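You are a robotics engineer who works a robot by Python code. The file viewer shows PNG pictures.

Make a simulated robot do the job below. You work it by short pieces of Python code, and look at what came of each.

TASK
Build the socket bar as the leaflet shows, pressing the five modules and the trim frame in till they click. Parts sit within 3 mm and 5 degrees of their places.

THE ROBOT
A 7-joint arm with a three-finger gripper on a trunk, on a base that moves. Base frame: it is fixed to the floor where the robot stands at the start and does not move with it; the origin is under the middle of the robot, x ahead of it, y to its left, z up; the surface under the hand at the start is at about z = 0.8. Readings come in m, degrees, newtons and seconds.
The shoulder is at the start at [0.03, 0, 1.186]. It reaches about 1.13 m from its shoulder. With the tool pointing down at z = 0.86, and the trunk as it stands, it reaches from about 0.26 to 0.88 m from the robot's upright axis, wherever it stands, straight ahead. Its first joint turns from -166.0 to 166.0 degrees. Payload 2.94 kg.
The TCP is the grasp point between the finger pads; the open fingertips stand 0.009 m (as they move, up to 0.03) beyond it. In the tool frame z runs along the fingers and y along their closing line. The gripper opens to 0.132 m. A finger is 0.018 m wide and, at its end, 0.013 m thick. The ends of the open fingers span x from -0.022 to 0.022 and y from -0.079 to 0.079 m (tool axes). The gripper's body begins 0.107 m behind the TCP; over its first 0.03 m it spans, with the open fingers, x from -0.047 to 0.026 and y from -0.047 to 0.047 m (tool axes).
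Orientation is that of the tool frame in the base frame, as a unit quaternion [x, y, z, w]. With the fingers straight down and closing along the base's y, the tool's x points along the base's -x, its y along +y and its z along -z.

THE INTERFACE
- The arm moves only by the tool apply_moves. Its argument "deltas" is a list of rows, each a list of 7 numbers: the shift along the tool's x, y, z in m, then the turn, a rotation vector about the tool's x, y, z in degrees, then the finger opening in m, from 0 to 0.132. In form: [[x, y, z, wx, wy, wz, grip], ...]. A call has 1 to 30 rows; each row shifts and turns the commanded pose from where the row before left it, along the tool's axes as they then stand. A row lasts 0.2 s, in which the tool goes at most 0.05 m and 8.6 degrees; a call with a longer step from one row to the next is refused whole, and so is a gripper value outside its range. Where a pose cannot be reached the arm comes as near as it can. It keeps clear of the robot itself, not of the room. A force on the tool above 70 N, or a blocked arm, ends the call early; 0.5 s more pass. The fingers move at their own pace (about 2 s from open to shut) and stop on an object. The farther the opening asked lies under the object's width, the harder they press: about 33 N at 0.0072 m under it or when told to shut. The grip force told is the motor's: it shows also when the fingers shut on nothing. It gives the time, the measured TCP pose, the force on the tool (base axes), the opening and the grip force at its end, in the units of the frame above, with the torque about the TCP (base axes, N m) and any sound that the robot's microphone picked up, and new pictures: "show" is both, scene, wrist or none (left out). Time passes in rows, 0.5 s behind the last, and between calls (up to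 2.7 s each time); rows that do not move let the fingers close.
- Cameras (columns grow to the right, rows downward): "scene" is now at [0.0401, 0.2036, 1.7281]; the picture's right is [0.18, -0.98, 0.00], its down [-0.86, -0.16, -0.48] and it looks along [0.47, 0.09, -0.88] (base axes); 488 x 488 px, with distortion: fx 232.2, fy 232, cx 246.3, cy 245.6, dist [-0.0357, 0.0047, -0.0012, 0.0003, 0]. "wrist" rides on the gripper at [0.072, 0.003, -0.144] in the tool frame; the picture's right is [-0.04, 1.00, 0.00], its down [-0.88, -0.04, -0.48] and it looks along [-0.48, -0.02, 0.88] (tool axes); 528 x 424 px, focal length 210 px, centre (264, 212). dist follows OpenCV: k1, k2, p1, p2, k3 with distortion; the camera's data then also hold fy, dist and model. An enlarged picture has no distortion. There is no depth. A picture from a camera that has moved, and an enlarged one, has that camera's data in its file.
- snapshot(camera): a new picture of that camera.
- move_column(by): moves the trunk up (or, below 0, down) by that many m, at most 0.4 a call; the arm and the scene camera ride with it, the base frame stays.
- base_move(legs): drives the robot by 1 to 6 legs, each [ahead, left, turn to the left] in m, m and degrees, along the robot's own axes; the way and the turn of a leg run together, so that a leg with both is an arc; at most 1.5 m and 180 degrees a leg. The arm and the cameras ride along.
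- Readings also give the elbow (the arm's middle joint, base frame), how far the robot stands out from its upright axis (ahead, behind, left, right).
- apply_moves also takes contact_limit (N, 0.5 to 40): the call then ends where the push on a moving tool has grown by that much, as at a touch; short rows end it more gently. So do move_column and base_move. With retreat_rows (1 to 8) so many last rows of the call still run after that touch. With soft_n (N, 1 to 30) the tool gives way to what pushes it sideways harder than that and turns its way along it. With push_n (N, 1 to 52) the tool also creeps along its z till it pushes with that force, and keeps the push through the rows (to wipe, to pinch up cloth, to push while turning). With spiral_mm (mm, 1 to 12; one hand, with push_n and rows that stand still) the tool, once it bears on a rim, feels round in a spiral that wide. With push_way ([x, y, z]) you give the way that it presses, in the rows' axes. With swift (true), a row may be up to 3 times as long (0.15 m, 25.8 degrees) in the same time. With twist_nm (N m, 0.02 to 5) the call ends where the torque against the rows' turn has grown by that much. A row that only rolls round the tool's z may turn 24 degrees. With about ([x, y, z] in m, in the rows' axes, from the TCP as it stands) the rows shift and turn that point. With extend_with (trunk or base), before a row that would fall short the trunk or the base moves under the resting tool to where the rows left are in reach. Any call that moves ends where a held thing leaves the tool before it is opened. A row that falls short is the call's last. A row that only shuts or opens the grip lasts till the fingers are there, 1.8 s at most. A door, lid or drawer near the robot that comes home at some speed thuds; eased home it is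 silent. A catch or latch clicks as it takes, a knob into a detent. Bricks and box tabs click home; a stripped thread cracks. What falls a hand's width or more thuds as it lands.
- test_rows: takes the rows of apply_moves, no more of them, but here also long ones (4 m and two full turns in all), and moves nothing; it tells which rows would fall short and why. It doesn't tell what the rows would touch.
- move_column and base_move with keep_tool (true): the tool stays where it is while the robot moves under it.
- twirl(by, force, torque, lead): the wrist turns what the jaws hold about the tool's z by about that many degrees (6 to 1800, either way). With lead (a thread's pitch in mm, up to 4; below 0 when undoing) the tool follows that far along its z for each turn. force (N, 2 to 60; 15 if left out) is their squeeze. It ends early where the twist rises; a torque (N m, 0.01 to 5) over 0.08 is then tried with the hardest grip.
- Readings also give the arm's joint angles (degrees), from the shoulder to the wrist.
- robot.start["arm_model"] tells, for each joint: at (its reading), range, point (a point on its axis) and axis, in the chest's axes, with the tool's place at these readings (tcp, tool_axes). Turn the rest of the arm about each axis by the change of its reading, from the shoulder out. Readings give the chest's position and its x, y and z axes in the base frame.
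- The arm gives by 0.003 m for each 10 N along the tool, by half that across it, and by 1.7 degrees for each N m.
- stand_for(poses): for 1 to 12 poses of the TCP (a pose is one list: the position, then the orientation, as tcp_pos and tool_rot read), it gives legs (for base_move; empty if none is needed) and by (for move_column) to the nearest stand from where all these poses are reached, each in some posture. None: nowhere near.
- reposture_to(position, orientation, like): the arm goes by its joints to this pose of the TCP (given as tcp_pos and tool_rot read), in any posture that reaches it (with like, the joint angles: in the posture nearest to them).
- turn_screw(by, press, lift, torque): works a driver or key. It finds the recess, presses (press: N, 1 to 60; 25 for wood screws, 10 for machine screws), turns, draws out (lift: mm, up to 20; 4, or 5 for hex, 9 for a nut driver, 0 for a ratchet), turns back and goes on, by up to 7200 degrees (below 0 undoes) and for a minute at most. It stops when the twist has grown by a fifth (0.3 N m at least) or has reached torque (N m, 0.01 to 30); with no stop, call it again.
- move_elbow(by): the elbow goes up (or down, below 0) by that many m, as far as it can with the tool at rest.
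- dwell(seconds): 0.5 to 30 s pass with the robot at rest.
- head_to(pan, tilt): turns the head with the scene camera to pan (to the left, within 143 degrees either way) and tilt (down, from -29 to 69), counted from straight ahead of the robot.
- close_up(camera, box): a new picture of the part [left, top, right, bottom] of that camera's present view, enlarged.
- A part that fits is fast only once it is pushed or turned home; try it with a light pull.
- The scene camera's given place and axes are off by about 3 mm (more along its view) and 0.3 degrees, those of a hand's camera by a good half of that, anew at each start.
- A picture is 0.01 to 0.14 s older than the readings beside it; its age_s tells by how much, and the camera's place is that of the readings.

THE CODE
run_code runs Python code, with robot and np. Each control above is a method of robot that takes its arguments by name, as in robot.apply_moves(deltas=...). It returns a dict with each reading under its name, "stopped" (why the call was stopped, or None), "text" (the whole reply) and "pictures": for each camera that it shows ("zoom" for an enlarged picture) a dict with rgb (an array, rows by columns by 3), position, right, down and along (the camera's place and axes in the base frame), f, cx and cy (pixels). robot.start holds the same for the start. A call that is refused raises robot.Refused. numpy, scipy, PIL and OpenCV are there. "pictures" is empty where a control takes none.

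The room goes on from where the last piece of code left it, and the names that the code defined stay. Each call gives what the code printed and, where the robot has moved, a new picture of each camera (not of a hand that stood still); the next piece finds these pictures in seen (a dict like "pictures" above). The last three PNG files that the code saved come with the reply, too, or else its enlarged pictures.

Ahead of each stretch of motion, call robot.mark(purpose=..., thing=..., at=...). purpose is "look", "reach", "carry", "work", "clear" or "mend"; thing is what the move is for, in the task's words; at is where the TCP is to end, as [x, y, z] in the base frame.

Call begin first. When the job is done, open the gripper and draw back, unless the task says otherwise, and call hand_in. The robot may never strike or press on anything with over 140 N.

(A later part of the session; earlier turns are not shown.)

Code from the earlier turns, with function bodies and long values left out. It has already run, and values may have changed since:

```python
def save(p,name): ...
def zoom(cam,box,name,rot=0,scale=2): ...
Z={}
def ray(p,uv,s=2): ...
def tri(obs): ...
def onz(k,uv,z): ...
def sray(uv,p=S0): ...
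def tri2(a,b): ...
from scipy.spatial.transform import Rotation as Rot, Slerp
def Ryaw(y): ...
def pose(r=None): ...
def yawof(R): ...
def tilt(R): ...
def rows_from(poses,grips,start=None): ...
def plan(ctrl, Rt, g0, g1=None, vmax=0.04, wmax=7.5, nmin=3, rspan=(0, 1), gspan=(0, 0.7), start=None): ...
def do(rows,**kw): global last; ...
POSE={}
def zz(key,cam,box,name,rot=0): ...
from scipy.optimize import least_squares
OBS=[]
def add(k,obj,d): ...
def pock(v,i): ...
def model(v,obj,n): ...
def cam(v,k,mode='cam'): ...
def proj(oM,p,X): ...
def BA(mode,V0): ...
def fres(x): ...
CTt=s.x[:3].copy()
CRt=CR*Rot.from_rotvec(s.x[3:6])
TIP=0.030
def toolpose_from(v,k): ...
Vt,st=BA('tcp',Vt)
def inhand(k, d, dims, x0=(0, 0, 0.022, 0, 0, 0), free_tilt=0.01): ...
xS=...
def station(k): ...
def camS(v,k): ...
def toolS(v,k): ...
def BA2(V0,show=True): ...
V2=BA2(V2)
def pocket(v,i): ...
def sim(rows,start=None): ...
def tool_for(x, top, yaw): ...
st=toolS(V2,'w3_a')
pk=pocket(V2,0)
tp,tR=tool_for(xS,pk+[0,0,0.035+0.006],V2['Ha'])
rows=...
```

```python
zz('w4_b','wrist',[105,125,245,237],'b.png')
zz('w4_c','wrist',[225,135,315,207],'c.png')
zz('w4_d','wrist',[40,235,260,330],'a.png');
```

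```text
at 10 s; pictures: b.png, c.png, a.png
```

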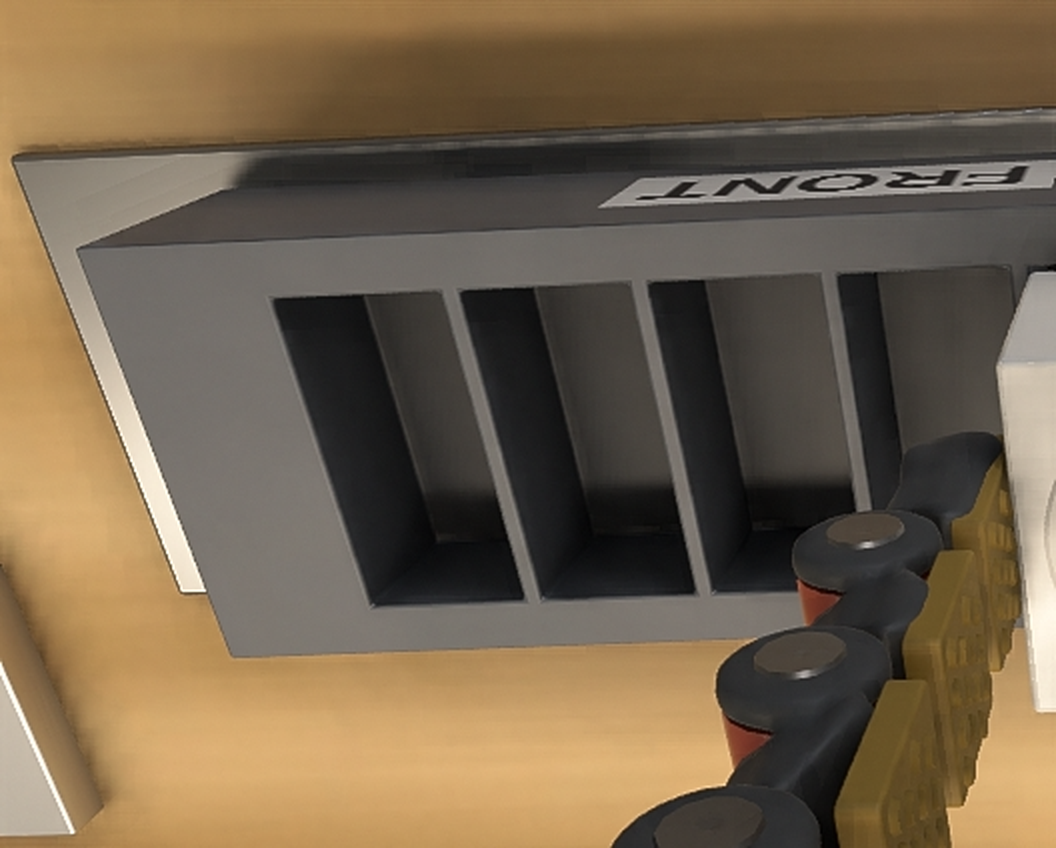

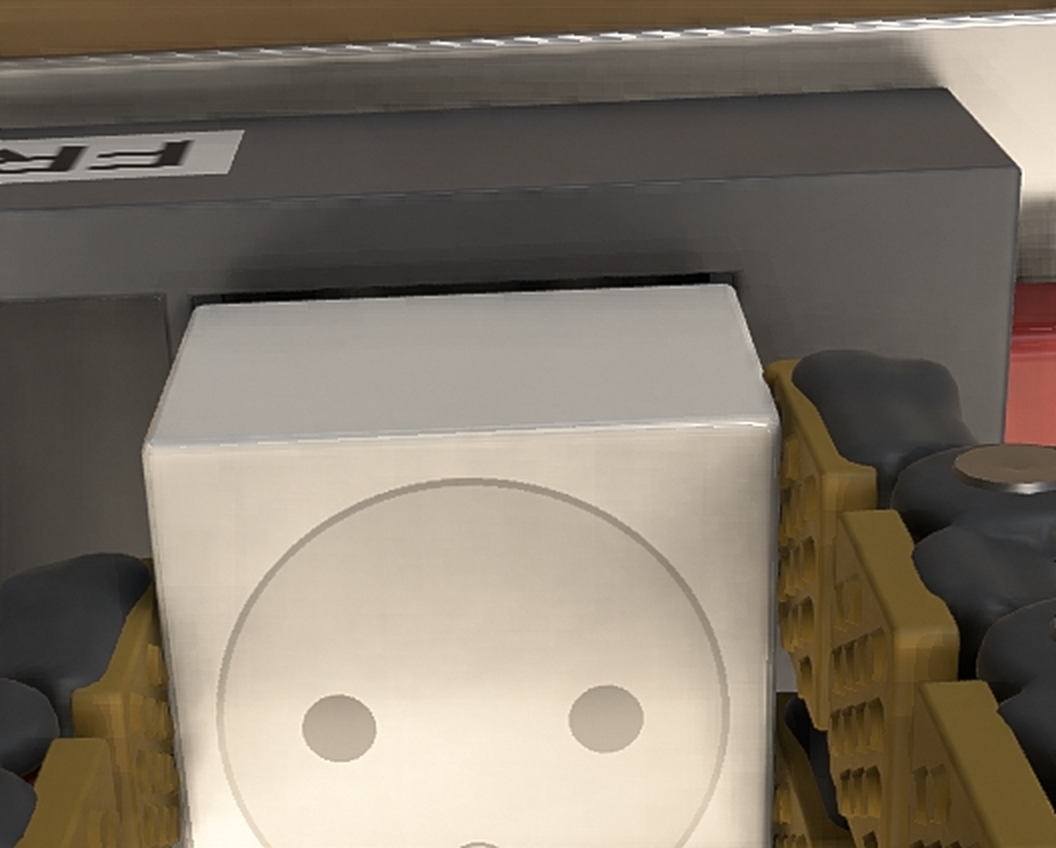

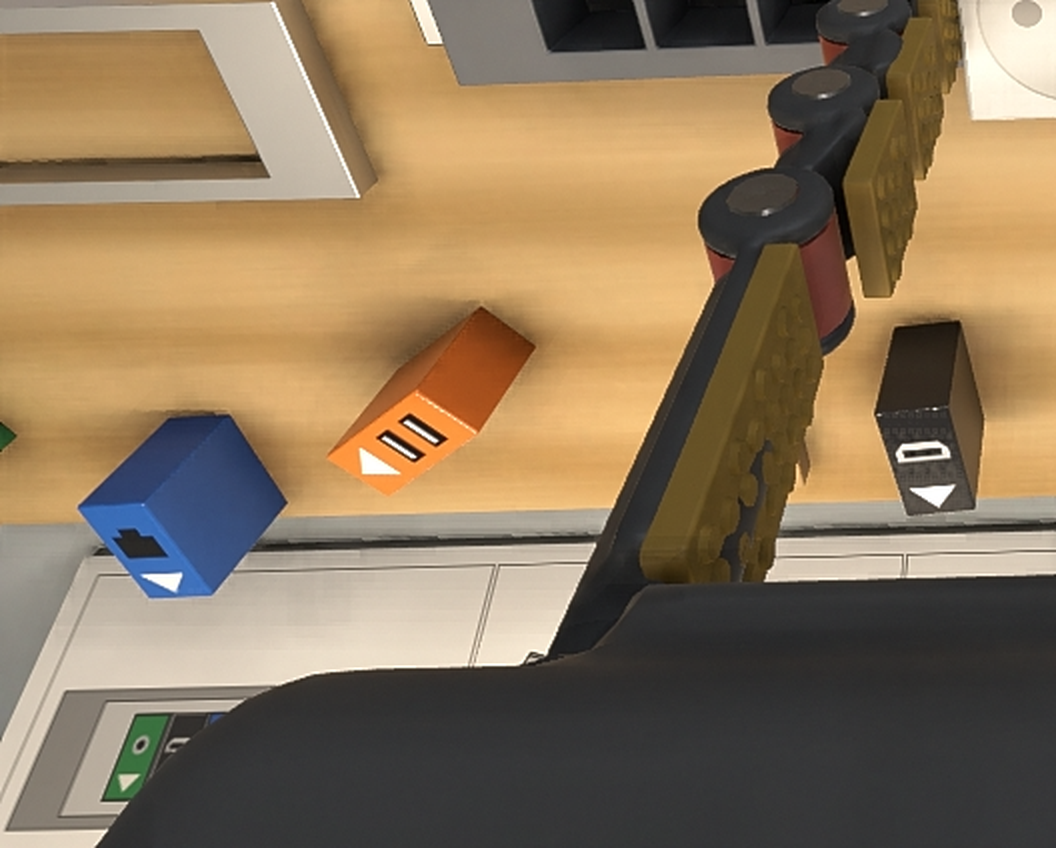

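```python
add('w4_b','H',{'hfr':(77,249),'hbr':(232,657),'4fr':(271,297),'4br':(371,607),'4fl':(443,290),'4bl':(525,601),'3fr':(459,289),'3br':(541,600),'3fl':(631,281),'3bl':(696,594),'2fr':(648,281),'2br':(712,594),'2fl':(822,273),'1fr':(837,272),'1fl':(1011,265)})
add('w4_c','H',{'hfl':(1020,168),'0fl':(741,271),'0fr':(191,295),'1fl':(165,294)})
add('w4_d','O',{'fr':(414,392),'fl':(477,431),'bl':(388,495),'br':(327,457),'fr_':(481,306),'fl_':(536,346)})
add('w4_d','B',{'fr':(78,508),'fl':(143,504),'bl':(213,596),'br':(149,598),'fl_':(229,415),'bl_':(288,502)})
add('w4_d','K',{'fr':(875,414),'fl':(948,408),'bl':(975,510),'br':(907,516),'fl_':(960,321),'fr_':(894,326)})
add('w4_d','F',{'fl':(274,2),'bl':(359,197),'ibl':(270,178),'ifl':(198,30)})
V2=BA2(V2)
xS=inhand('w4_a',{'fr':(311,450),'fl':(669,434),'bl':(664,744),'br':(344,755),'fr_':(341,370),'fl_':(643,358)},(.0438,.0438,.035))
def report(k,x,i,H=0.035):
    t,R=toolS(V2,k);Rm=R*Rot.from_rotvec(x[3:])*Rot.from_matrix(np.diag([-1.,1,-1]))
    top=t+R.apply(x[:3]);bot=top+Rm.apply([0,0,-H]);pk=pocket(V2,i)
    print('tool',t,'yaw',yawof(R),'tilt',tilt(R));print('top-pocket',top-pk,'bottom-pocket',bot-pk,'yaw err',Rm.as_euler('zyx',degrees=True)[0]-V2['Ha']);return bot-pk
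e=report('w4_a',xS,0)
```

```text
cost 146.4080529107104 rms px 1.050242827418195
Hx 0.3569, Hy 0.3488, Ha 2.3785, Hz 0.8475, HL 0.1900, HW 0.0597, PW 0.0450, P0 0.0453, PN 0.0226, DV 0.0022, PD 0.0230, Sx 0.4391, Sy 0.3247, Sa -73.9543, Kx 0.5175, Ky 0.3530, Ka 7.5626, Ox 0.5104, Oy 0.2016, Oa -52.3796, Bx 0.5578, By 0.1066, Ba 4.0651, Gx 0.5291, Gy 0.0221, Ga 20.0859, Fx 0.4146, Fy 0.1002, Fa 1.3207, Fz 0.8182, FL 0.1900, FW 0.0597, FiL 0.1454, FiW 0.0455, ML 0.0434, MS 0.0437, MN 0.0209, Mz 0.8451, MH 0.0352, s0 -0.0019, s1 -0.0033, s2 0.0058, s3 -0.0002, s4 0.0008, s5 -0.0033, w0 -0.0000, w1 -0.0002, w2 -0.0001, w3 0.0005, w4 -0.0023, w5 -0.0002, w1t0 0.0004, w1r0 -0.0015, w1t1 -0.0004, w1r1 0.0000, w1t2 0.0014, w1r2 -0.0002, w2t0 0.0001, w2r0 0.0019, w2t1 -0.0006, w2r1 -0.0008, w2t2 -0.0005, w2r2 -0.0002, w3t0 -0.0006, w3r0 0.0004, w3t1 0.0004, w3r1 -0.0001, w3t2 -0.0010, w3r2 -0.0006, w4t0 -0.0005, w4r0 -0.0027, w4t1 0.0003, w4r1 -0.0010, w4t2 0.0005, w4r2 -0.0001
bad [(('w2_a', 'H', '0fl'), array([0.2, 4.7])), (('w2_a', 'H', '0fl_'), array([-0.2, -4.4])), (('w2_c', 'K', 'fr_'), array([1.2, 4.4])), (('s_rest', 'O', 'fr'), array([3.7, 0.6])), (('w3_a', 'H', '0fl_'), array([ 0.1, -3.5])), (('w3_b', 'H', '4fr_'), array([-0.1, -3.5]))]
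in hand [-0.0009 -0.0002  0.0207] [-0.3988  0.4445 -0.0784] res [ 0.  -0.8  0.2  0.1 -0.4  0.   0.6  0.1 -0.7  0.6  0.2  0.  -0.7  0.8]
tool [0.3537 0.3988 0.9071] yaw 2.3975701617651675 tilt [-0.0622 -0.0412]
top-pocket [-0.0003  0.0003  0.0389] bottom-pocket [-0.0006  0.0005  0.0039] yaw err 0.09557589441075098
at 10 s; pictures: none, as the robot has not moved
```

```python
def wrows(ds,g):
    # rows from shifts given in base axes
    R=pose()[1];return [[*map(float,R.inv().apply(d)),0,0,0,float(g)] for d in ds]
robot.mark(purpose='work',thing='white socket module',at=[0.3547,0.3981,0.8795])
ds=[[0.0005,-0.0004,-0.001]]+[[0,0,-0.002]]*3+[[0,0,-0.003]]*7
r=do(wrows(ds,0.032),contact_limit=6)
print(r['text'])
zz('w5_a','wrist',[190,105,350,233],'a.png');
```

```text
t 12.3 pos [0.3568 0.3986 0.8875] yaw 2.29 tilt [-0.1168  0.1123] F [0.3, 0.8, -2.1] M [0.02, -0.03, -0.02] w 0.0439 gf 33.1 stop stopped in row 11: the force on the tool changed by as much as was asked; the commanded pose now lies on the row's line, as far along as the tool got
   joints allow a turn about the tool's z of : [120.0, -220.0]
   stopped in row 11 : the force on the tool changed by as much as was asked; the commanded pose now lies on the row's line, as far along as the tool got
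time: 12.3
tcp_pos: [0.3568, 0.3986, 0.8875]
tool_rot: [-0.02, 1.0, 0.001, -0.001]
wrist_force: [0.3, 0.8, -2.1]
moment: [0.02, -0.03, -0.02]
grip_width: 0.0439
grip_force: 33.1
joint angles: [-50.6, 19.0, 32.9, 99.6, 0.3, 28.1, 48.1]
elbow: [0.2042, 0.2126, 1.5016]
joints allow a turn about the tool's z of: [120.0, -220.0]
trunk travel left (down, up): [-0.25, 0.29]
robot x, y, heading: [-0.0006, 0.0027, 0.1]
stands out: [0.421, 0.27, 0.464, 0.27]
chest position: [0.0024, 0.0046, 1.1864]
chest axes: [[1.0, 0.0, -0.0033], [0.0, 1.0, -0.0044], [0.0033, 0.0044, 1.0]]
head pan, tilt: [10.6, 61.2]
stopped in row 11: the force on the tool changed by as much as was asked; the commanded pose now lies on the row's line, as far along as the tool got
at 12 s; pictures: scene, wrist, a.png
```

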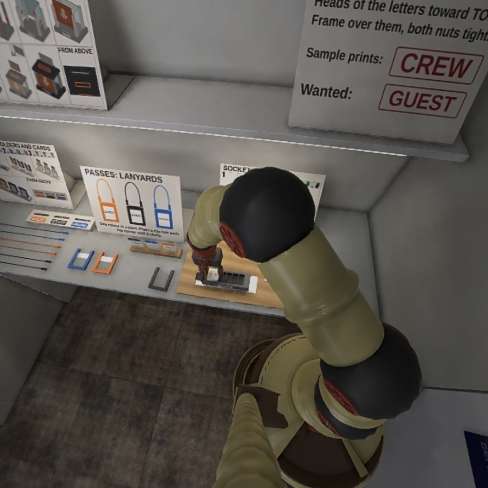

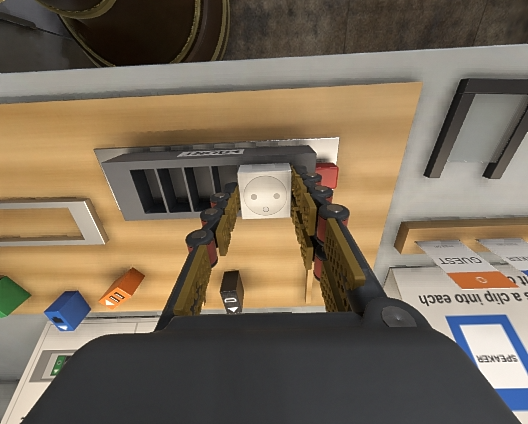

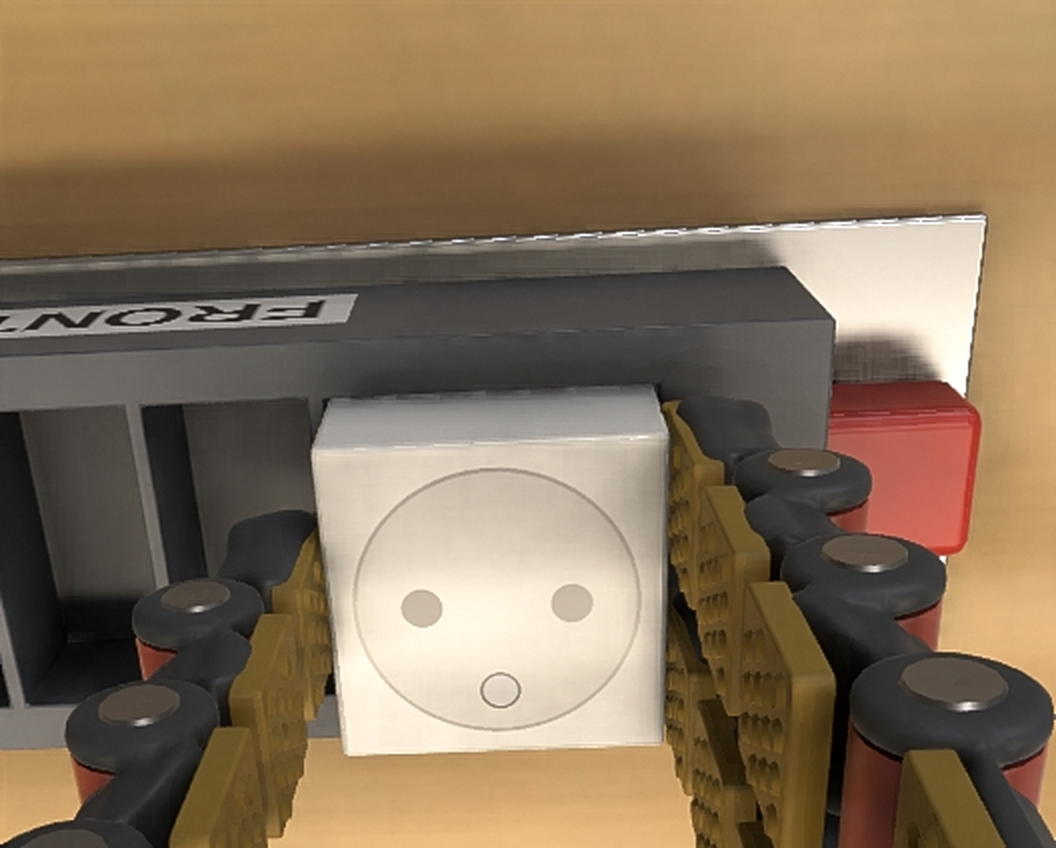

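```python
def locate(pts,k0):
    # tool pose from housing corners in the present pictures (housing model fixed)
    t0,R0=POSE[k0]
    def res(x):
        t=t0+x[:3];R=Rot.from_rotvec(x[3:])*R0
        c=(t+R.apply(CTt+np.array([V2['w0'],V2['w1'],V2['w2']])),(R*CRt*Rot.from_rotvec([V2['w3'],V2['w4'],V2['w5']])).as_matrix())
        return np.r_[np.concatenate([proj(c,Z[k],model(V2,o,n))-uv for k,o,n,uv in pts])/1.3,x[:3]/.0015,x[3:]/.0025]
    s=least_squares(res,np.zeros(6),x_scale='jac');t=t0+s.x[:3];R=Rot.from_rotvec(s.x[3:])*R0
    print('tool',t,'yaw %.2f'%yawof(R),'tilt',tilt(R),'res',s.fun.round(1));return t,R
def rep(tR,x,i,H=0.035):
    t,R=tR;Rm=R*Rot.from_rotvec(x[3:])*Rot.from_matrix(np.diag([-1.,1,-1]))
    top=t+R.apply(x[:3]);bot=top+Rm.apply([0,0,-H]);pk=pocket(V2,i)
    print('top-pocket',top-pk,'bottom-pocket',bot-pk,'yaw err %.2f'%(Rm.as_euler('zyx',degrees=True)[0]-V2['Ha']));return bot-pk
T=locate([('w5_a','H','hfl',(836,319)),('w5_a','H','0fl',(661,383)),('w5_a','H','0fr',(323,398)),('w5_a','H','1fl',(308,398)),('w5_a','H','1fr',(139,405)),('w5_a','H','2fl',(125,405)),('w5_a','H','2br',(22,706))],'w5_a')
rep(T,xS,0)
```

```text
tool [0.3546 0.3987 0.8869] yaw 2.44 tilt [-0.1733  0.1566] res [ 0.5  0.3 -0.  -0.2 -0.  -0.7 -1.  -0.1  0.3 -0.  -1.3  0.5  1.7  0.  -1.5  0.1 -0.4  0.3  0.4  1. ]
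top-pocket [0.0006 0.0003 0.0187] bottom-pocket [ 0.0002  0.0006 -0.0163] yaw err 0.14
at 12 s; pictures: none, as the robot has not moved
```

```python
r=do([[0,0,0,0,0,0,0.032]]*6,push_n=22)
print(r['text'])
zz('w6_a','wrist',[190,105,350,233],'a.png');
```

```text
t 13.6 pos [0.3547 0.3988 0.8816] yaw 2.18 tilt [ 0.1189 -0.2269] F [-2.0, -6.7, 21.5] M [-0.25, 0.02, -0.01] w 0.0439 gf 33.2 stop None
   mean force : [0.25, -4.58, 12.85]
   joints allow a turn about the tool's z of : [120.0, -220.0]
   heard : snap
time: 13.6
tcp_pos: [0.3547, 0.3988, 0.8816]
tool_rot: [-0.019, 1.0, -0.002, 0.001]
wrist_force: [-2.0, -6.7, 21.5]
mean force: [0.25, -4.58, 12.85]
moment: [-0.25, 0.02, -0.01]
grip_width: 0.0439
grip_force: 33.2
joint angles: [-50.9, 20.3, 33.0, 98.6, -0.4, 28.1, 49.0]
elbow: [0.2099, 0.2188, 1.4979]
joints allow a turn about the tool's z of: [120.0, -220.0]
trunk travel left (down, up): [-0.25, 0.29]
robot x, y, heading: [-0.0006, 0.0026, 0.1]
stands out: [0.42, 0.27, 0.466, 0.27]
chest position: [0.0021, 0.0023, 1.185]
chest axes: [[1.0, 0.0, -0.0015], [0.0, 1.0, -0.0016], [0.0015, 0.0016, 1.0]]
head pan, tilt: [10.6, 61.2]
heard: snap
at 14 s; pictures: scene, wrist, a.png
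```

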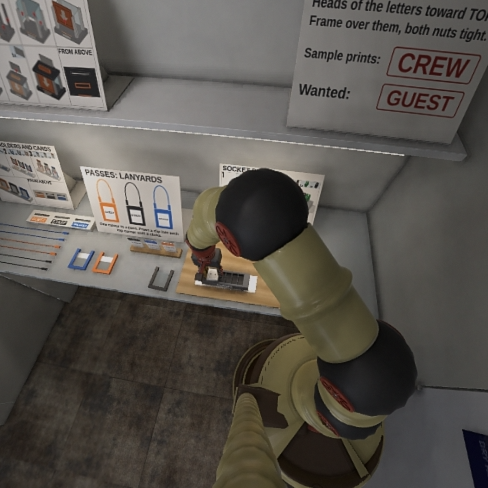

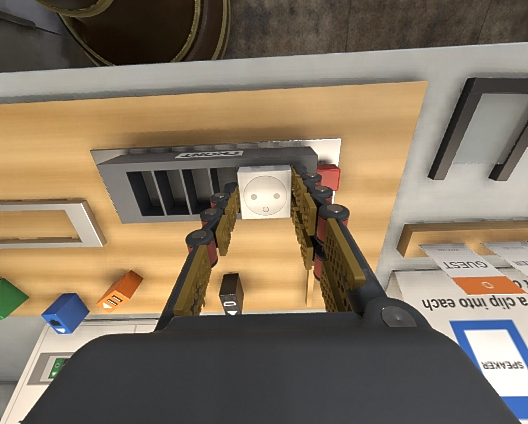

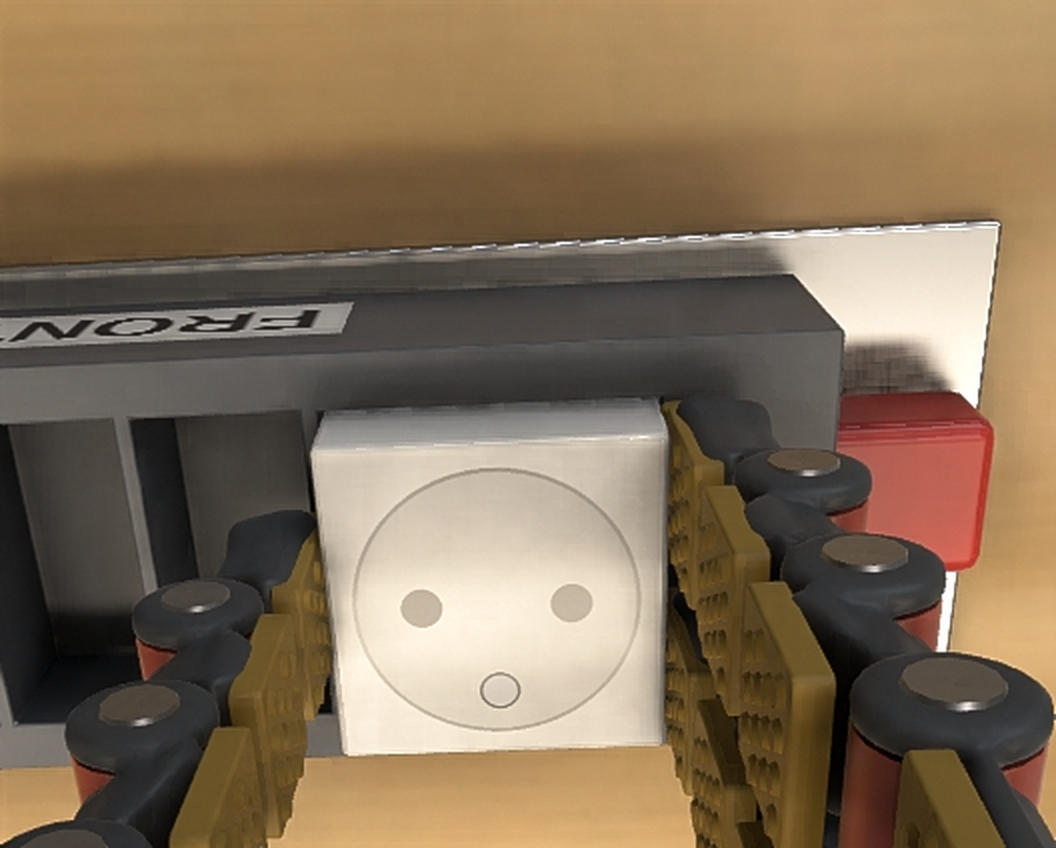

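```python
T=locate([('w6_a','H','hfl',(846,330)),('w6_a','H','0fl',(666,397)),('w6_a','H','0fr',(318,410)),('w6_a','H','1fl',(302,409)),('w6_a','H','1fr',(129,417)),('w6_a','H','2fl',(113,418)),('w6_a','H','2br',(13,724))],'w6_a')
rep(T,xS,0)
r=do([[0,0,-0.003,0,0,0,0.032]]*3+[[0,0,0,0,0,0,0.032]]*2)
```

```text
tool [0.3545 0.399  0.881 ] yaw 2.35 tilt [ 0.0889 -0.2201] res [ 0.6  0.2 -0.4 -1.5 -0.2 -0.2 -0.7  1.1  0.3  0.5 -0.1  0.2  0.6 -0.3 -0.2  0.1 -0.4  0.   0.2  1.2]
top-pocket [0.0005 0.0004 0.0129] bottom-pocket [ 0.0003  0.0005 -0.0221] yaw err 0.05
t 14.7 pos [0.3546 0.3987 0.8817] yaw 2.18 tilt [ 0.1189 -0.2269] F [3.1, -3.0, -0.7] M [-0.18, -0.08, 0.03] w 0.0438 gf 33.0 stop None
   mean force : [3.21, -3.43, 0.89]
   joints allow a turn about the tool's z of : [120.0, -220.0]
at 15 s; pictures: scene, wrist
```

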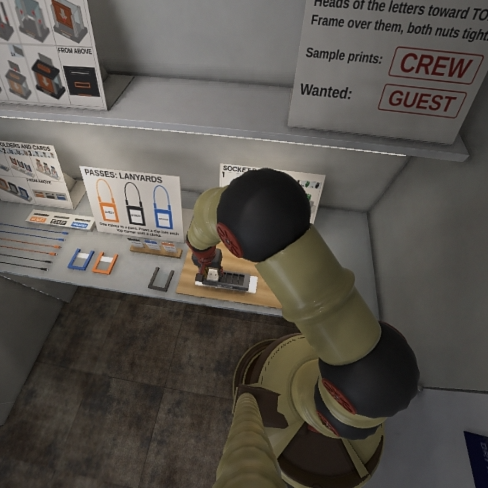

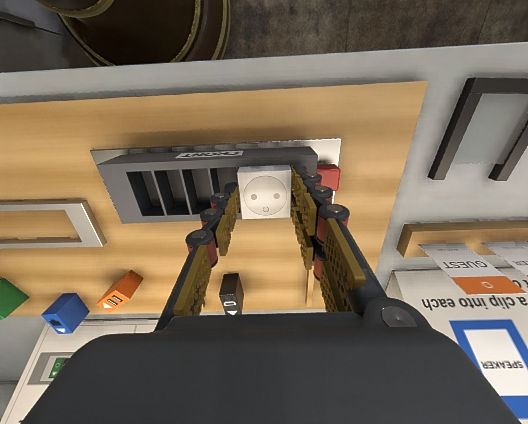

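```python
r=do([[0,0,-0.0022,0,0,0,0.032]]+[[0,0,0,0,0,0,0.032]]*2)
```

```text
t 15.4 pos [0.3543 0.3985 0.8818] yaw 2.29 tilt [0.2291 0.0046] F [2.6, 0.1, -5.7] M [-0.01, -0.11, 0.01] w 0.0438 gf 33.2 stop None
   mean force : [3.72, -0.35, -5.85]
   joints allow a turn about the tool's z of : [120.0, -220.0]
at 15 s; pictures: scene, wrist
```

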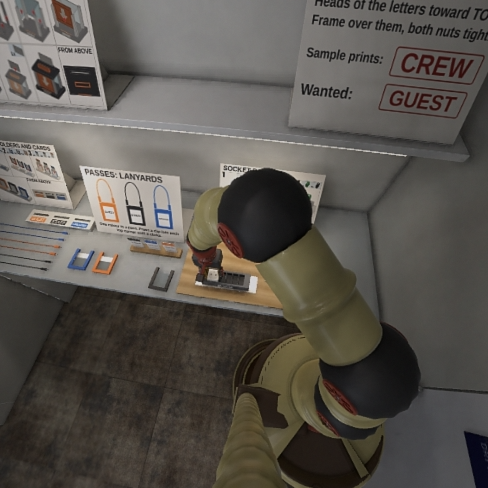

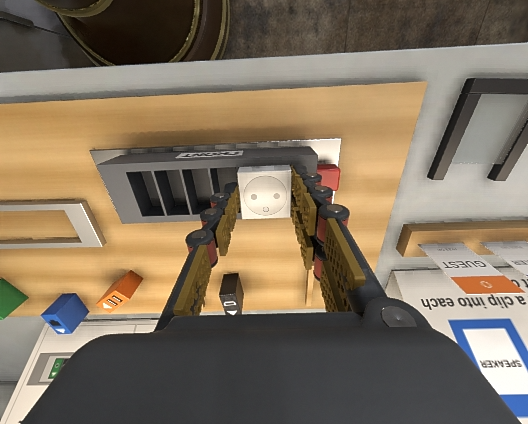

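```python
OFFX=0.010
def grasp_pose(o,v=None,depth=0.0095):
    v=v or V2;yaw=v[o+'a']+90;R=Ryaw(yaw)
    return np.array([v[o+'x'],v[o+'y'],v['Mz']-depth+TIP])+R.apply([OFFX,0,0]),R
cmd=(np.array([0.354,0.3988,0.8835]),pose()[1])
robot.mark(purpose='clear',thing='white socket module',at=[0.354,0.3988,0.91])
gp,gR=grasp_pose('O');hv=gp+[0,0,0.028]
rows=[[0,0,0,0,0,0,0.055]]
mv=plan([[0.354,0.3988,0.96],[0.37,0.38,0.95],[hv[0],hv[1],0.95],hv],gR,0.055,vmax=0.04,rspan=(0.15,0.9),start=cmd)
for p,R in sim(mv,cmd): print(p,round(yawof(R),1))
do(rows)
robot.mark(purpose='reach',thing='orange module',at=[float(x) for x in gp])
r=do(mv);cmd=(hv,gR);print('cmd',hv)
zz('w7_a','wrist',[195,135,345,255],'a.png')
zz('s7','scene',[192,245,252,305],'b.png');
```

```text
[0.3543 0.3984 0.8979] 2.3
[0.3576 0.3942 0.9197] 3.1
[0.3706 0.3769 0.9377] 6.4
[0.39   0.3506 0.944 ] 10.8
[0.4113 0.3215 0.9446] 15.8
[0.433  0.2917 0.942 ] 21.2
[0.454  0.2628 0.937 ] 26.4
[0.473  0.2364 0.9297] 31.2
[0.4888 0.2145 0.9198] 35.1
[0.4995 0.1997 0.9067] 37.6
[0.5025 0.1955 0.8936] 37.6
t 16.6 pos [0.3549 0.397  0.8839] yaw 2.29 tilt [0.1145 0.0023] F [-0.2, -0.3, -0.3] M [0.0, -0.02, 0.0] w 0.0548 gf 0.0 stop None
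   mean force : [-0.06, 0.3, -0.62]
   joints allow a turn about the tool's z of : [120.0, -220.0]
t 19.3 pos [0.5038 0.1931 0.8933] yaw 37.45 tilt [-0.2906  0.1435] F [-0.3, 0.2, -0.1] M [-0.02, -0.03, 0.01] w 0.0548 gf 0.0 stop None
   joints allow a turn about the tool's z of : [180.0, -150.0]
cmd [0.5025 0.1955 0.8936]
at 19 s; pictures: scene, wrist, a.png, b.png
```

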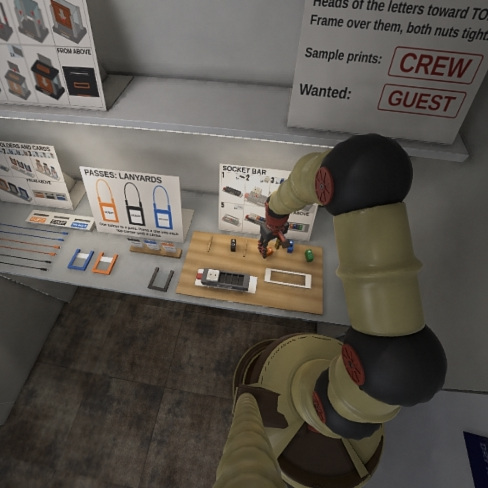

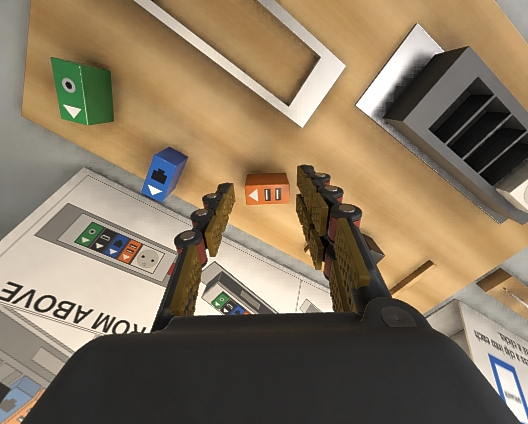

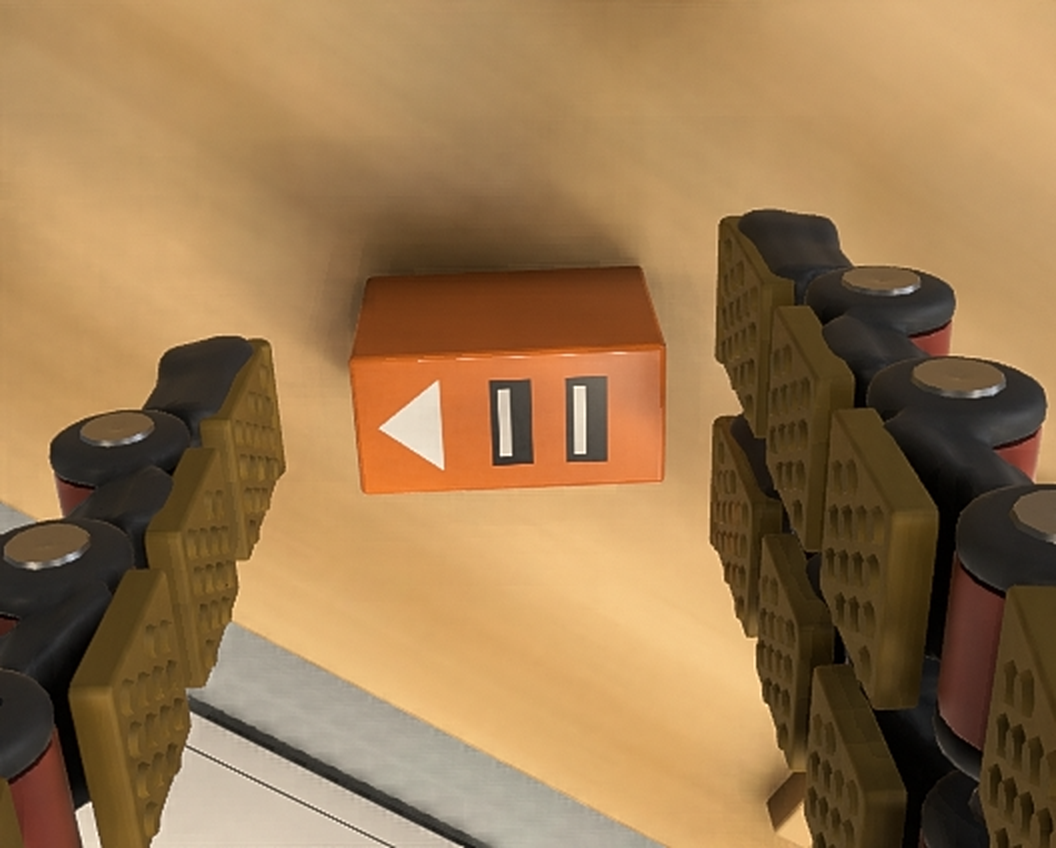

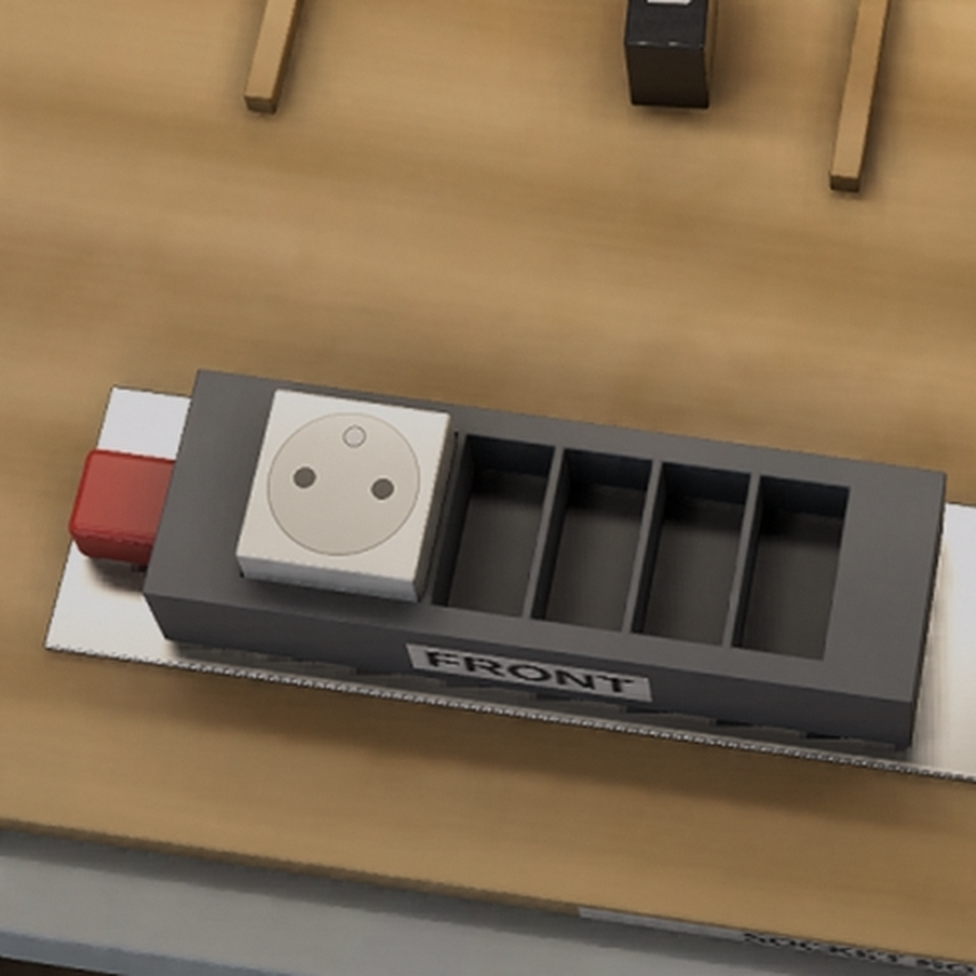

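```python
zz('w7_b','wrist',[35,45,235,206],'a.png')
zz('w7_c','wrist',[215,0,385,137],'b.png')
zz('w7_d','wrist',[345,30,528,177],'c.png');
```

```text
at 19 s; pictures: a.png, b.png, c.png
```

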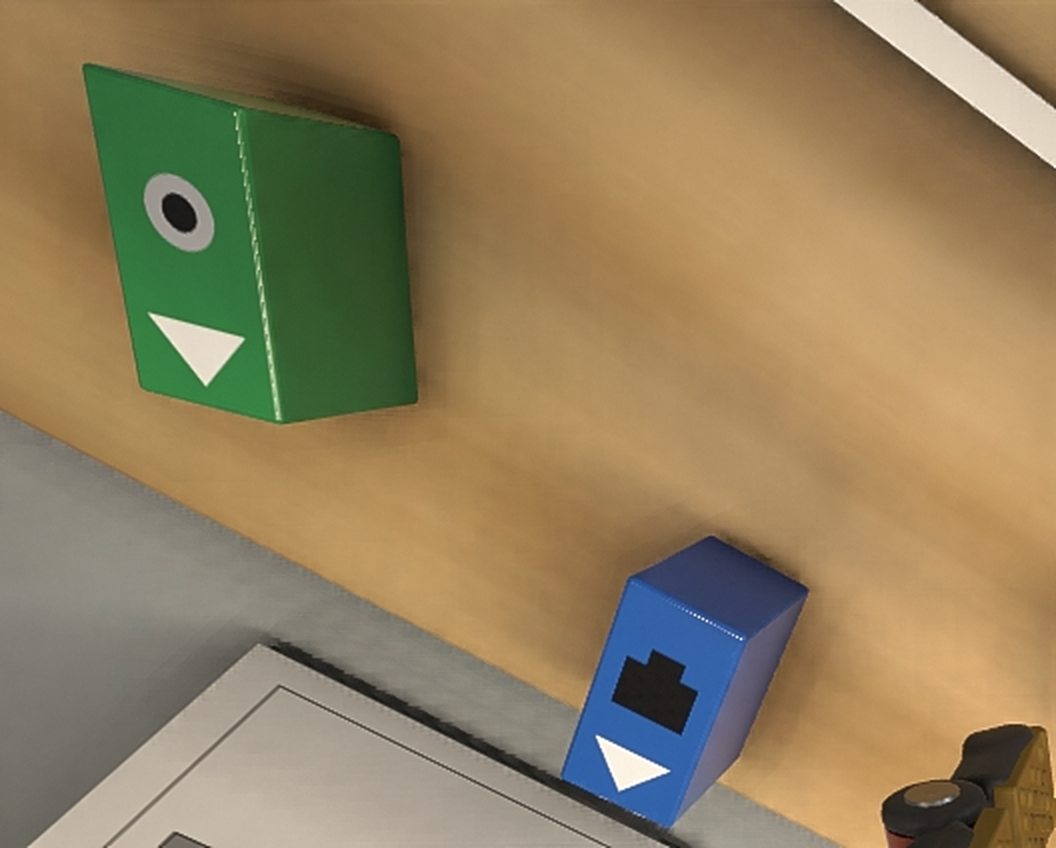

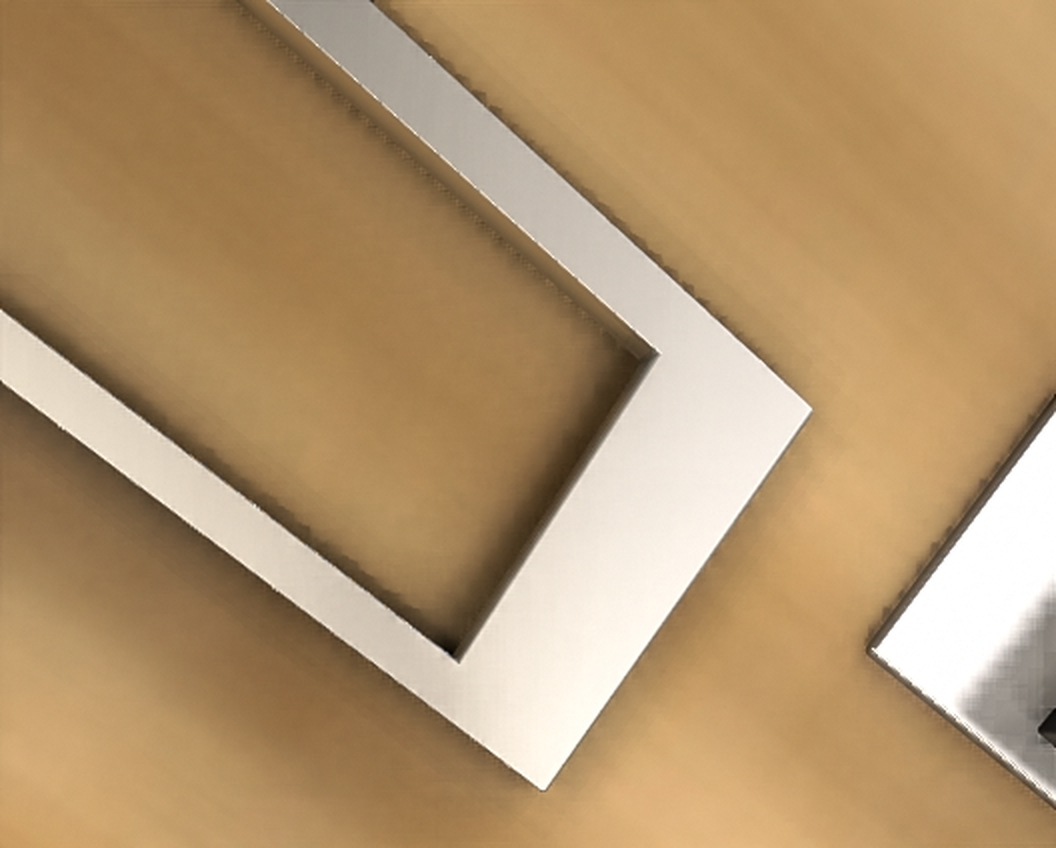

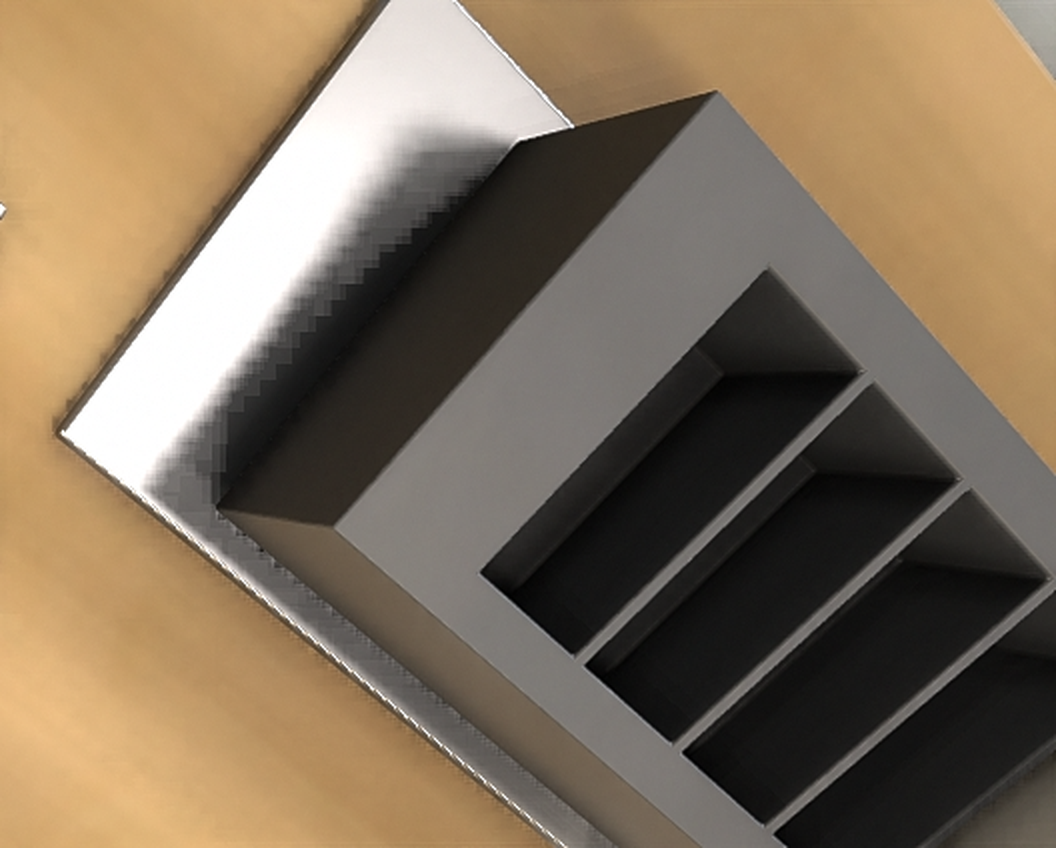

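```python
add('w7_a','O',{'br':(350,359),'fr':(667,344),'fl':(664,481),'bl':(362,495),'br_':(367,279),'fr_':(641,266)})
add('w7_b','G',{'fr':(82,63),'fl':(241,108),'bl':(283,424),'br':(140,389),'fl_':(400,135),'bl_':(418,403)})
add('w7_b','B',{'fr':(629,577),'fl':(746,639),'bl':(670,828),'br':(560,777),'fr_':(711,535),'fl_':(809,589)})
add('w7_c','F',{'fl':(813,408),'bl':(543,791),'ifl':(659,352),'ibl':(458,661)})
add('w7_d','H',{'hfr':(717,91),'hbr':(335,528),'4fr':(769,266),'4br':(480,572),'4fl':(863,372),'4bl':(575,658),'3fr':(873,382),'3br':(584,665),'3fl':(961,480),'3bl':(674,745),'2fr':(970,489),'2br':(682,752),'2fl':(1050,579),'2bl':(765,825)})
V2=BA2(V2)
T=toolS(V2,'w7_a');print(T[0],yawof(T[1]),tilt(T[1]))
gp,gR=grasp_pose('O');print(gp,yawof(gR),gp-T[0])
```

```text
cost 163.0480716587319 rms px 1.0257719020509768
Hx 0.3573, Hy 0.3489, Ha 2.3916, Hz 0.8474, HL 0.1900, HW 0.0597, PW 0.0449, P0 0.0453, PN 0.0226, DV 0.0022, PD 0.0230, Sx 0.4395, Sy 0.3248, Sa -73.9537, Kx 0.5180, Ky 0.3531, Ka 7.5665, Ox 0.5109, Oy 0.2016, Oa -52.3218, Bx 0.5583, By 0.1066, Ba 4.1079, Gx 0.5294, Gy 0.0222, Ga 20.3929, Fx 0.4150, Fy 0.1002, Fa 1.2939, Fz 0.8181, FL 0.1899, FW 0.0598, FiL 0.1454, FiW 0.0456, ML 0.0435, MS 0.0438, MN 0.0209, Mz 0.8450, MH 0.0352, s0 -0.0015, s1 -0.0033, s2 0.0058, s3 0.0001, s4 0.0004, s5 -0.0031, w0 -0.0000, w1 0.0000, w2 -0.0001, w3 0.0005, w4 -0.0018, w5 -0.0003, w1t0 0.0007, w1r0 -0.0016, w1t1 -0.0007, w1r1 -0.0004, w1t2 0.0014, w1r2 -0.0006, w2t0 0.0002, w2r0 0.0017, w2t1 -0.0005, w2r1 -0.0012, w2t2 -0.0005, w2r2 -0.0002, w3t0 -0.0005, w3r0 0.0002, w3t1 0.0004, w3r1 -0.0005, w3t2 -0.0010, w3r2 -0.0005, w4t0 -0.0001, w4r0 -0.0031, w4t1 0.0001, w4r1 -0.0011, w4t2 0.0004, w4r2 -0.0004, w7t0 -0.0009, w7r0 -0.0007, w7t1 0.0004, w7r1 0.0008, w7t2 0.0000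, w7r2 0.0008
bad [(('w2_a', 'H', '0fl'), array([0.4, 4.7])), (('w2_a', 'H', '0fl_'), array([-0.2, -4.4])), (('w2_c', 'K', 'fr_'), array([1. , 4.5])), (('s_rest', 'O', 'fr'), array([3.8, 0.6])), (('w3_a', 'H', '0fl_'), array([ 0.2, -3.6])), (('w3_b', 'H', '4fr_'), array([-0.1, -3.5]))]
[0.5029 0.1935 0.8933] 37.49525622779447 [-0.3387  0.1036]
[0.503  0.1955 0.8655] 37.678206903709864 [ 0.0001  0.002  -0.0278]
at 19 s; pictures: none, as the robot has not moved
```

```python
def grab(gp,gR,T,g0,g1,extra=0.0007):
    global cmd
    tg=gp-[0,0,extra]
    rows=plan([[tg[0],tg[1],T[0][2]-0.008],tg],gR,g0,vmax=0.012,start=T)
    rows+=[[0,0,0,0,0,0,g0],[0,0,0,0,0,0,g1]]
    cmd=sim(rows,cmd)[-1]
    return do(rows)
r=grab(gp,gR,T,0.055,0.032)
zz('w8_a','wrist',[205,140,335,244],'a.png');
```

```text
t 21.4 pos [0.5026 0.1977 0.8641] yaw 38.07 tilt [-0.0374  0.1084] F [1.0, 0.3, 0.1] M [0.01, 0.0, 0.0] w 0.0437 gf 33.1 stop None
   mean force : [0.08, -0.15, 0.45]
   joints allow a turn about the tool's z of : [180.0, -150.0]
at 21 s; pictures: scene, wrist, a.png
```

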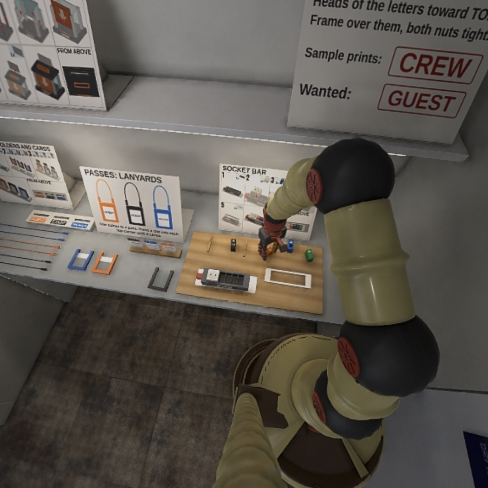

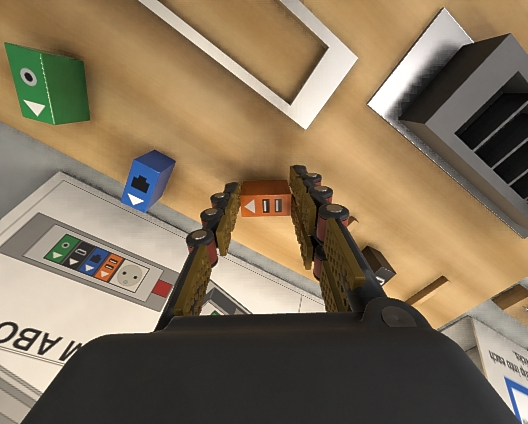

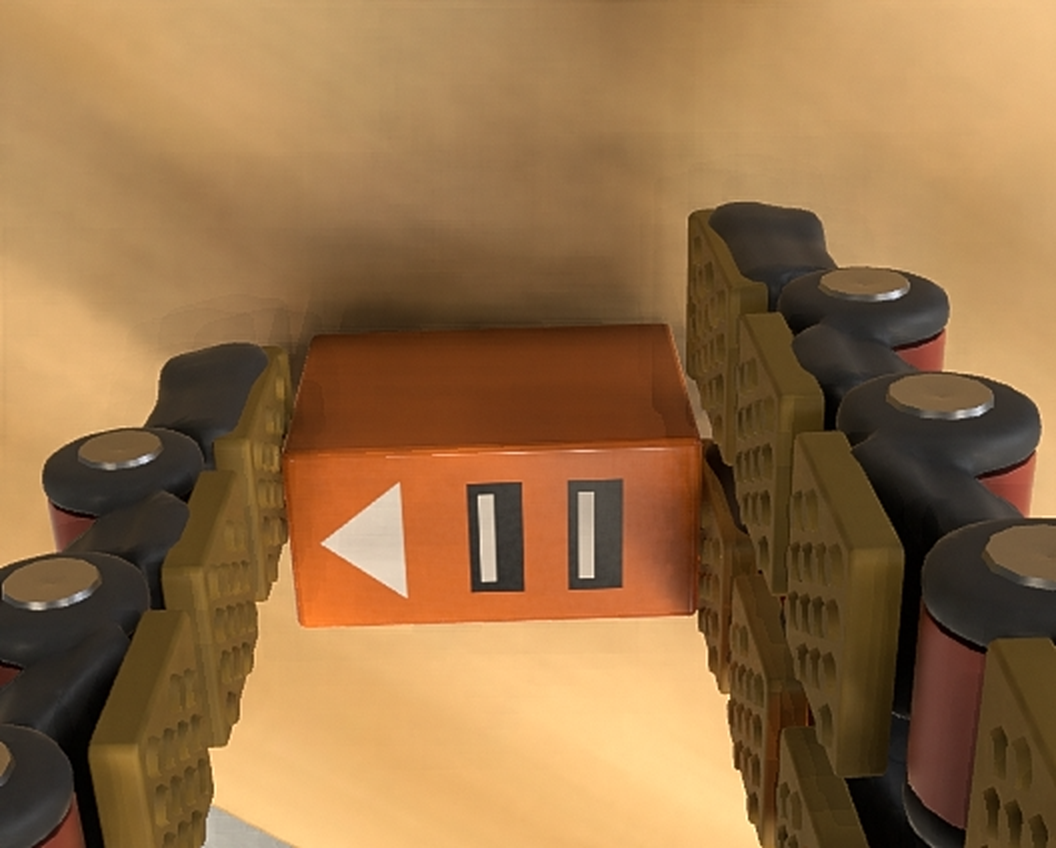

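```python
def camT(): return CTt+np.array([V2['w0'],V2['w1'],V2['w2']]),(CRt*Rot.from_rotvec([V2['w3'],V2['w4'],V2['w5']])).as_matrix()
FL=Rot.from_matrix(np.diag([-1.,1,-1]));B90=Rot.from_euler('z',90,degrees=True)*FL
def inhand2(k,d,dims=(.0437,.0210,.0351),x0=(-0.01,0,0.021,0,0,0),free_tilt=0.01):
    L,Wd,H=dims
    def pt(n):
        low=n.endswith('_');n=n.rstrip('_');return np.array([(1 if n[0]=='b' else -1)*L/2,(1 if n[1]=='l' else -1)*Wd/2,-H*low])
    def res(x):
        R=Rot.from_rotvec(x[3:])*B90
        return np.r_[np.concatenate([proj(camT(),Z[k],x[:3]+R.apply(pt(n)))-uv for n,uv in d.items()])/1.5,x[3:5]/free_tilt]
    s=least_squares(res,x0,x_scale='jac');print('in hand',s.x[:3],np.degrees(s.x[3:]),'res',s.fun.round(1));return s.x
def tool_for2(x,top,H=0.0351):
    R=Ryaw(V2['Ha']+90+np.degrees(x[5]));Rm=R*Rot.from_rotvec(x[3:])*B90
    mid=R.apply(x[:3])+Rm.apply([0,0,-H])+[0,0,H]
    return np.array(top)-mid,R
def rep2(tR,x,i,H=0.0351):
    t,R=tR;Rm=R*Rot.from_rotvec(x[3:])*B90
    top=t+R.apply(x[:3]);bot=top+Rm.apply([0,0,-H]);pk=pocket(V2,i)
    ye=Rm.as_euler('zyx',degrees=True)[0]-V2['Ha']
    print('top-pocket',top-pk,'bottom-pocket',bot-pk,'yaw err %.2f'%ye);return bot-pk,ye
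xO=inhand2('w8_a',{'br':(283,455),'fr':(702,440),'fl':(697,614),'bl':(299,628),'br_':(313,335),'fr_':(668,323)})
print('cmd',cmd[0],'read',pose()[0])
def carry_plan(x,i,start,hover=0.005,top=0.945):
    tp,tR=tool_for2(x,pocket(V2,i)+[0,0,0.0351+hover]);s=start[0]
    rows=plan([[s[0],s[1],top-0.01],[s[0],s[1],top+0.005],[tp[0],tp[1],top+0.015],[tp[0],tp[1],top],tp],tR,0.032,vmax=0.035,wmax=8,rspan=(0.1,0.9),start=start)
    for p,R in sim(rows,start): print(p,round(yawof(R),1),'bottom %.4f'%(p[2]-x[2]-0.0351))
    return rows,tp,tR
rows,tp,tR=carry_plan(xO,1,pose());rep2((tp,tR),xO,1)
```

```text
in hand [-0.0093 -0.0003  0.0195] [0.0902 0.2776 0.3528] res [-0.2 -0.5 -0.4 -0.1 -0.2  0.6  1.  -0.2 -0.8  0.4  0.6 -0.1  0.2  0.5]
cmd [0.5028 0.1975 0.865 ] read [0.5026 0.1977 0.8641]
[0.5025 0.1978 0.8775] 38.1 bottom 0.8229
[0.5008 0.1997 0.8981] 41.7 bottom 0.8436
[0.4912 0.2099 0.9204] 47.2 bottom 0.8658
[0.4726 0.2297 0.9347] 54.0 bottom 0.8801
[0.4504 0.2534 0.9425] 61.5 bottom 0.8879
[0.4271 0.2782 0.9462] 69.3 bottom 0.8917
[0.4043 0.3025 0.9468] 76.8 bottom 0.8923
[0.3832 0.3249 0.9441] 83.6 bottom 0.8895
[0.3658 0.3435 0.9363] 89.1 bottom 0.8817
[0.3574 0.3525 0.9203] 92.7 bottom 0.8658
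[0.3568 0.3531 0.907 ] 92.7 bottom 0.8524
top-pocket [-0.0001  0.0002  0.0401] bottom-pocket [0.    0.    0.005] yaw err -0.00
at 21 s; pictures: none, as the robot has not moved
```

```python
robot.mark(purpose='carry',thing='orange module',at=[float(tp[0]),float(tp[1]),0.880])
cmd=sim(rows,cmd)[-1];r=do(rows);print('cmd',cmd[0])
zz('w9_a','wrist',[205,125,335,229],'a.png')
zz('w9_b','wrist',[190,35,350,163],'b.png');
```

```text
t 24.7 pos [0.3589 0.3558 0.9056] yaw 92.43 tilt [ 0.4102 -0.2344] F [-0.2, -0.6, 0.0] M [0.0, -0.01, 0.01] w 0.0437 gf 32.7 stop None
   joints allow a turn about the tool's z of : [210.0, -120.0]
cmd [0.3574 0.3537 0.9064]
at 25 s; pictures: scene, wrist, a.png, b.png
```

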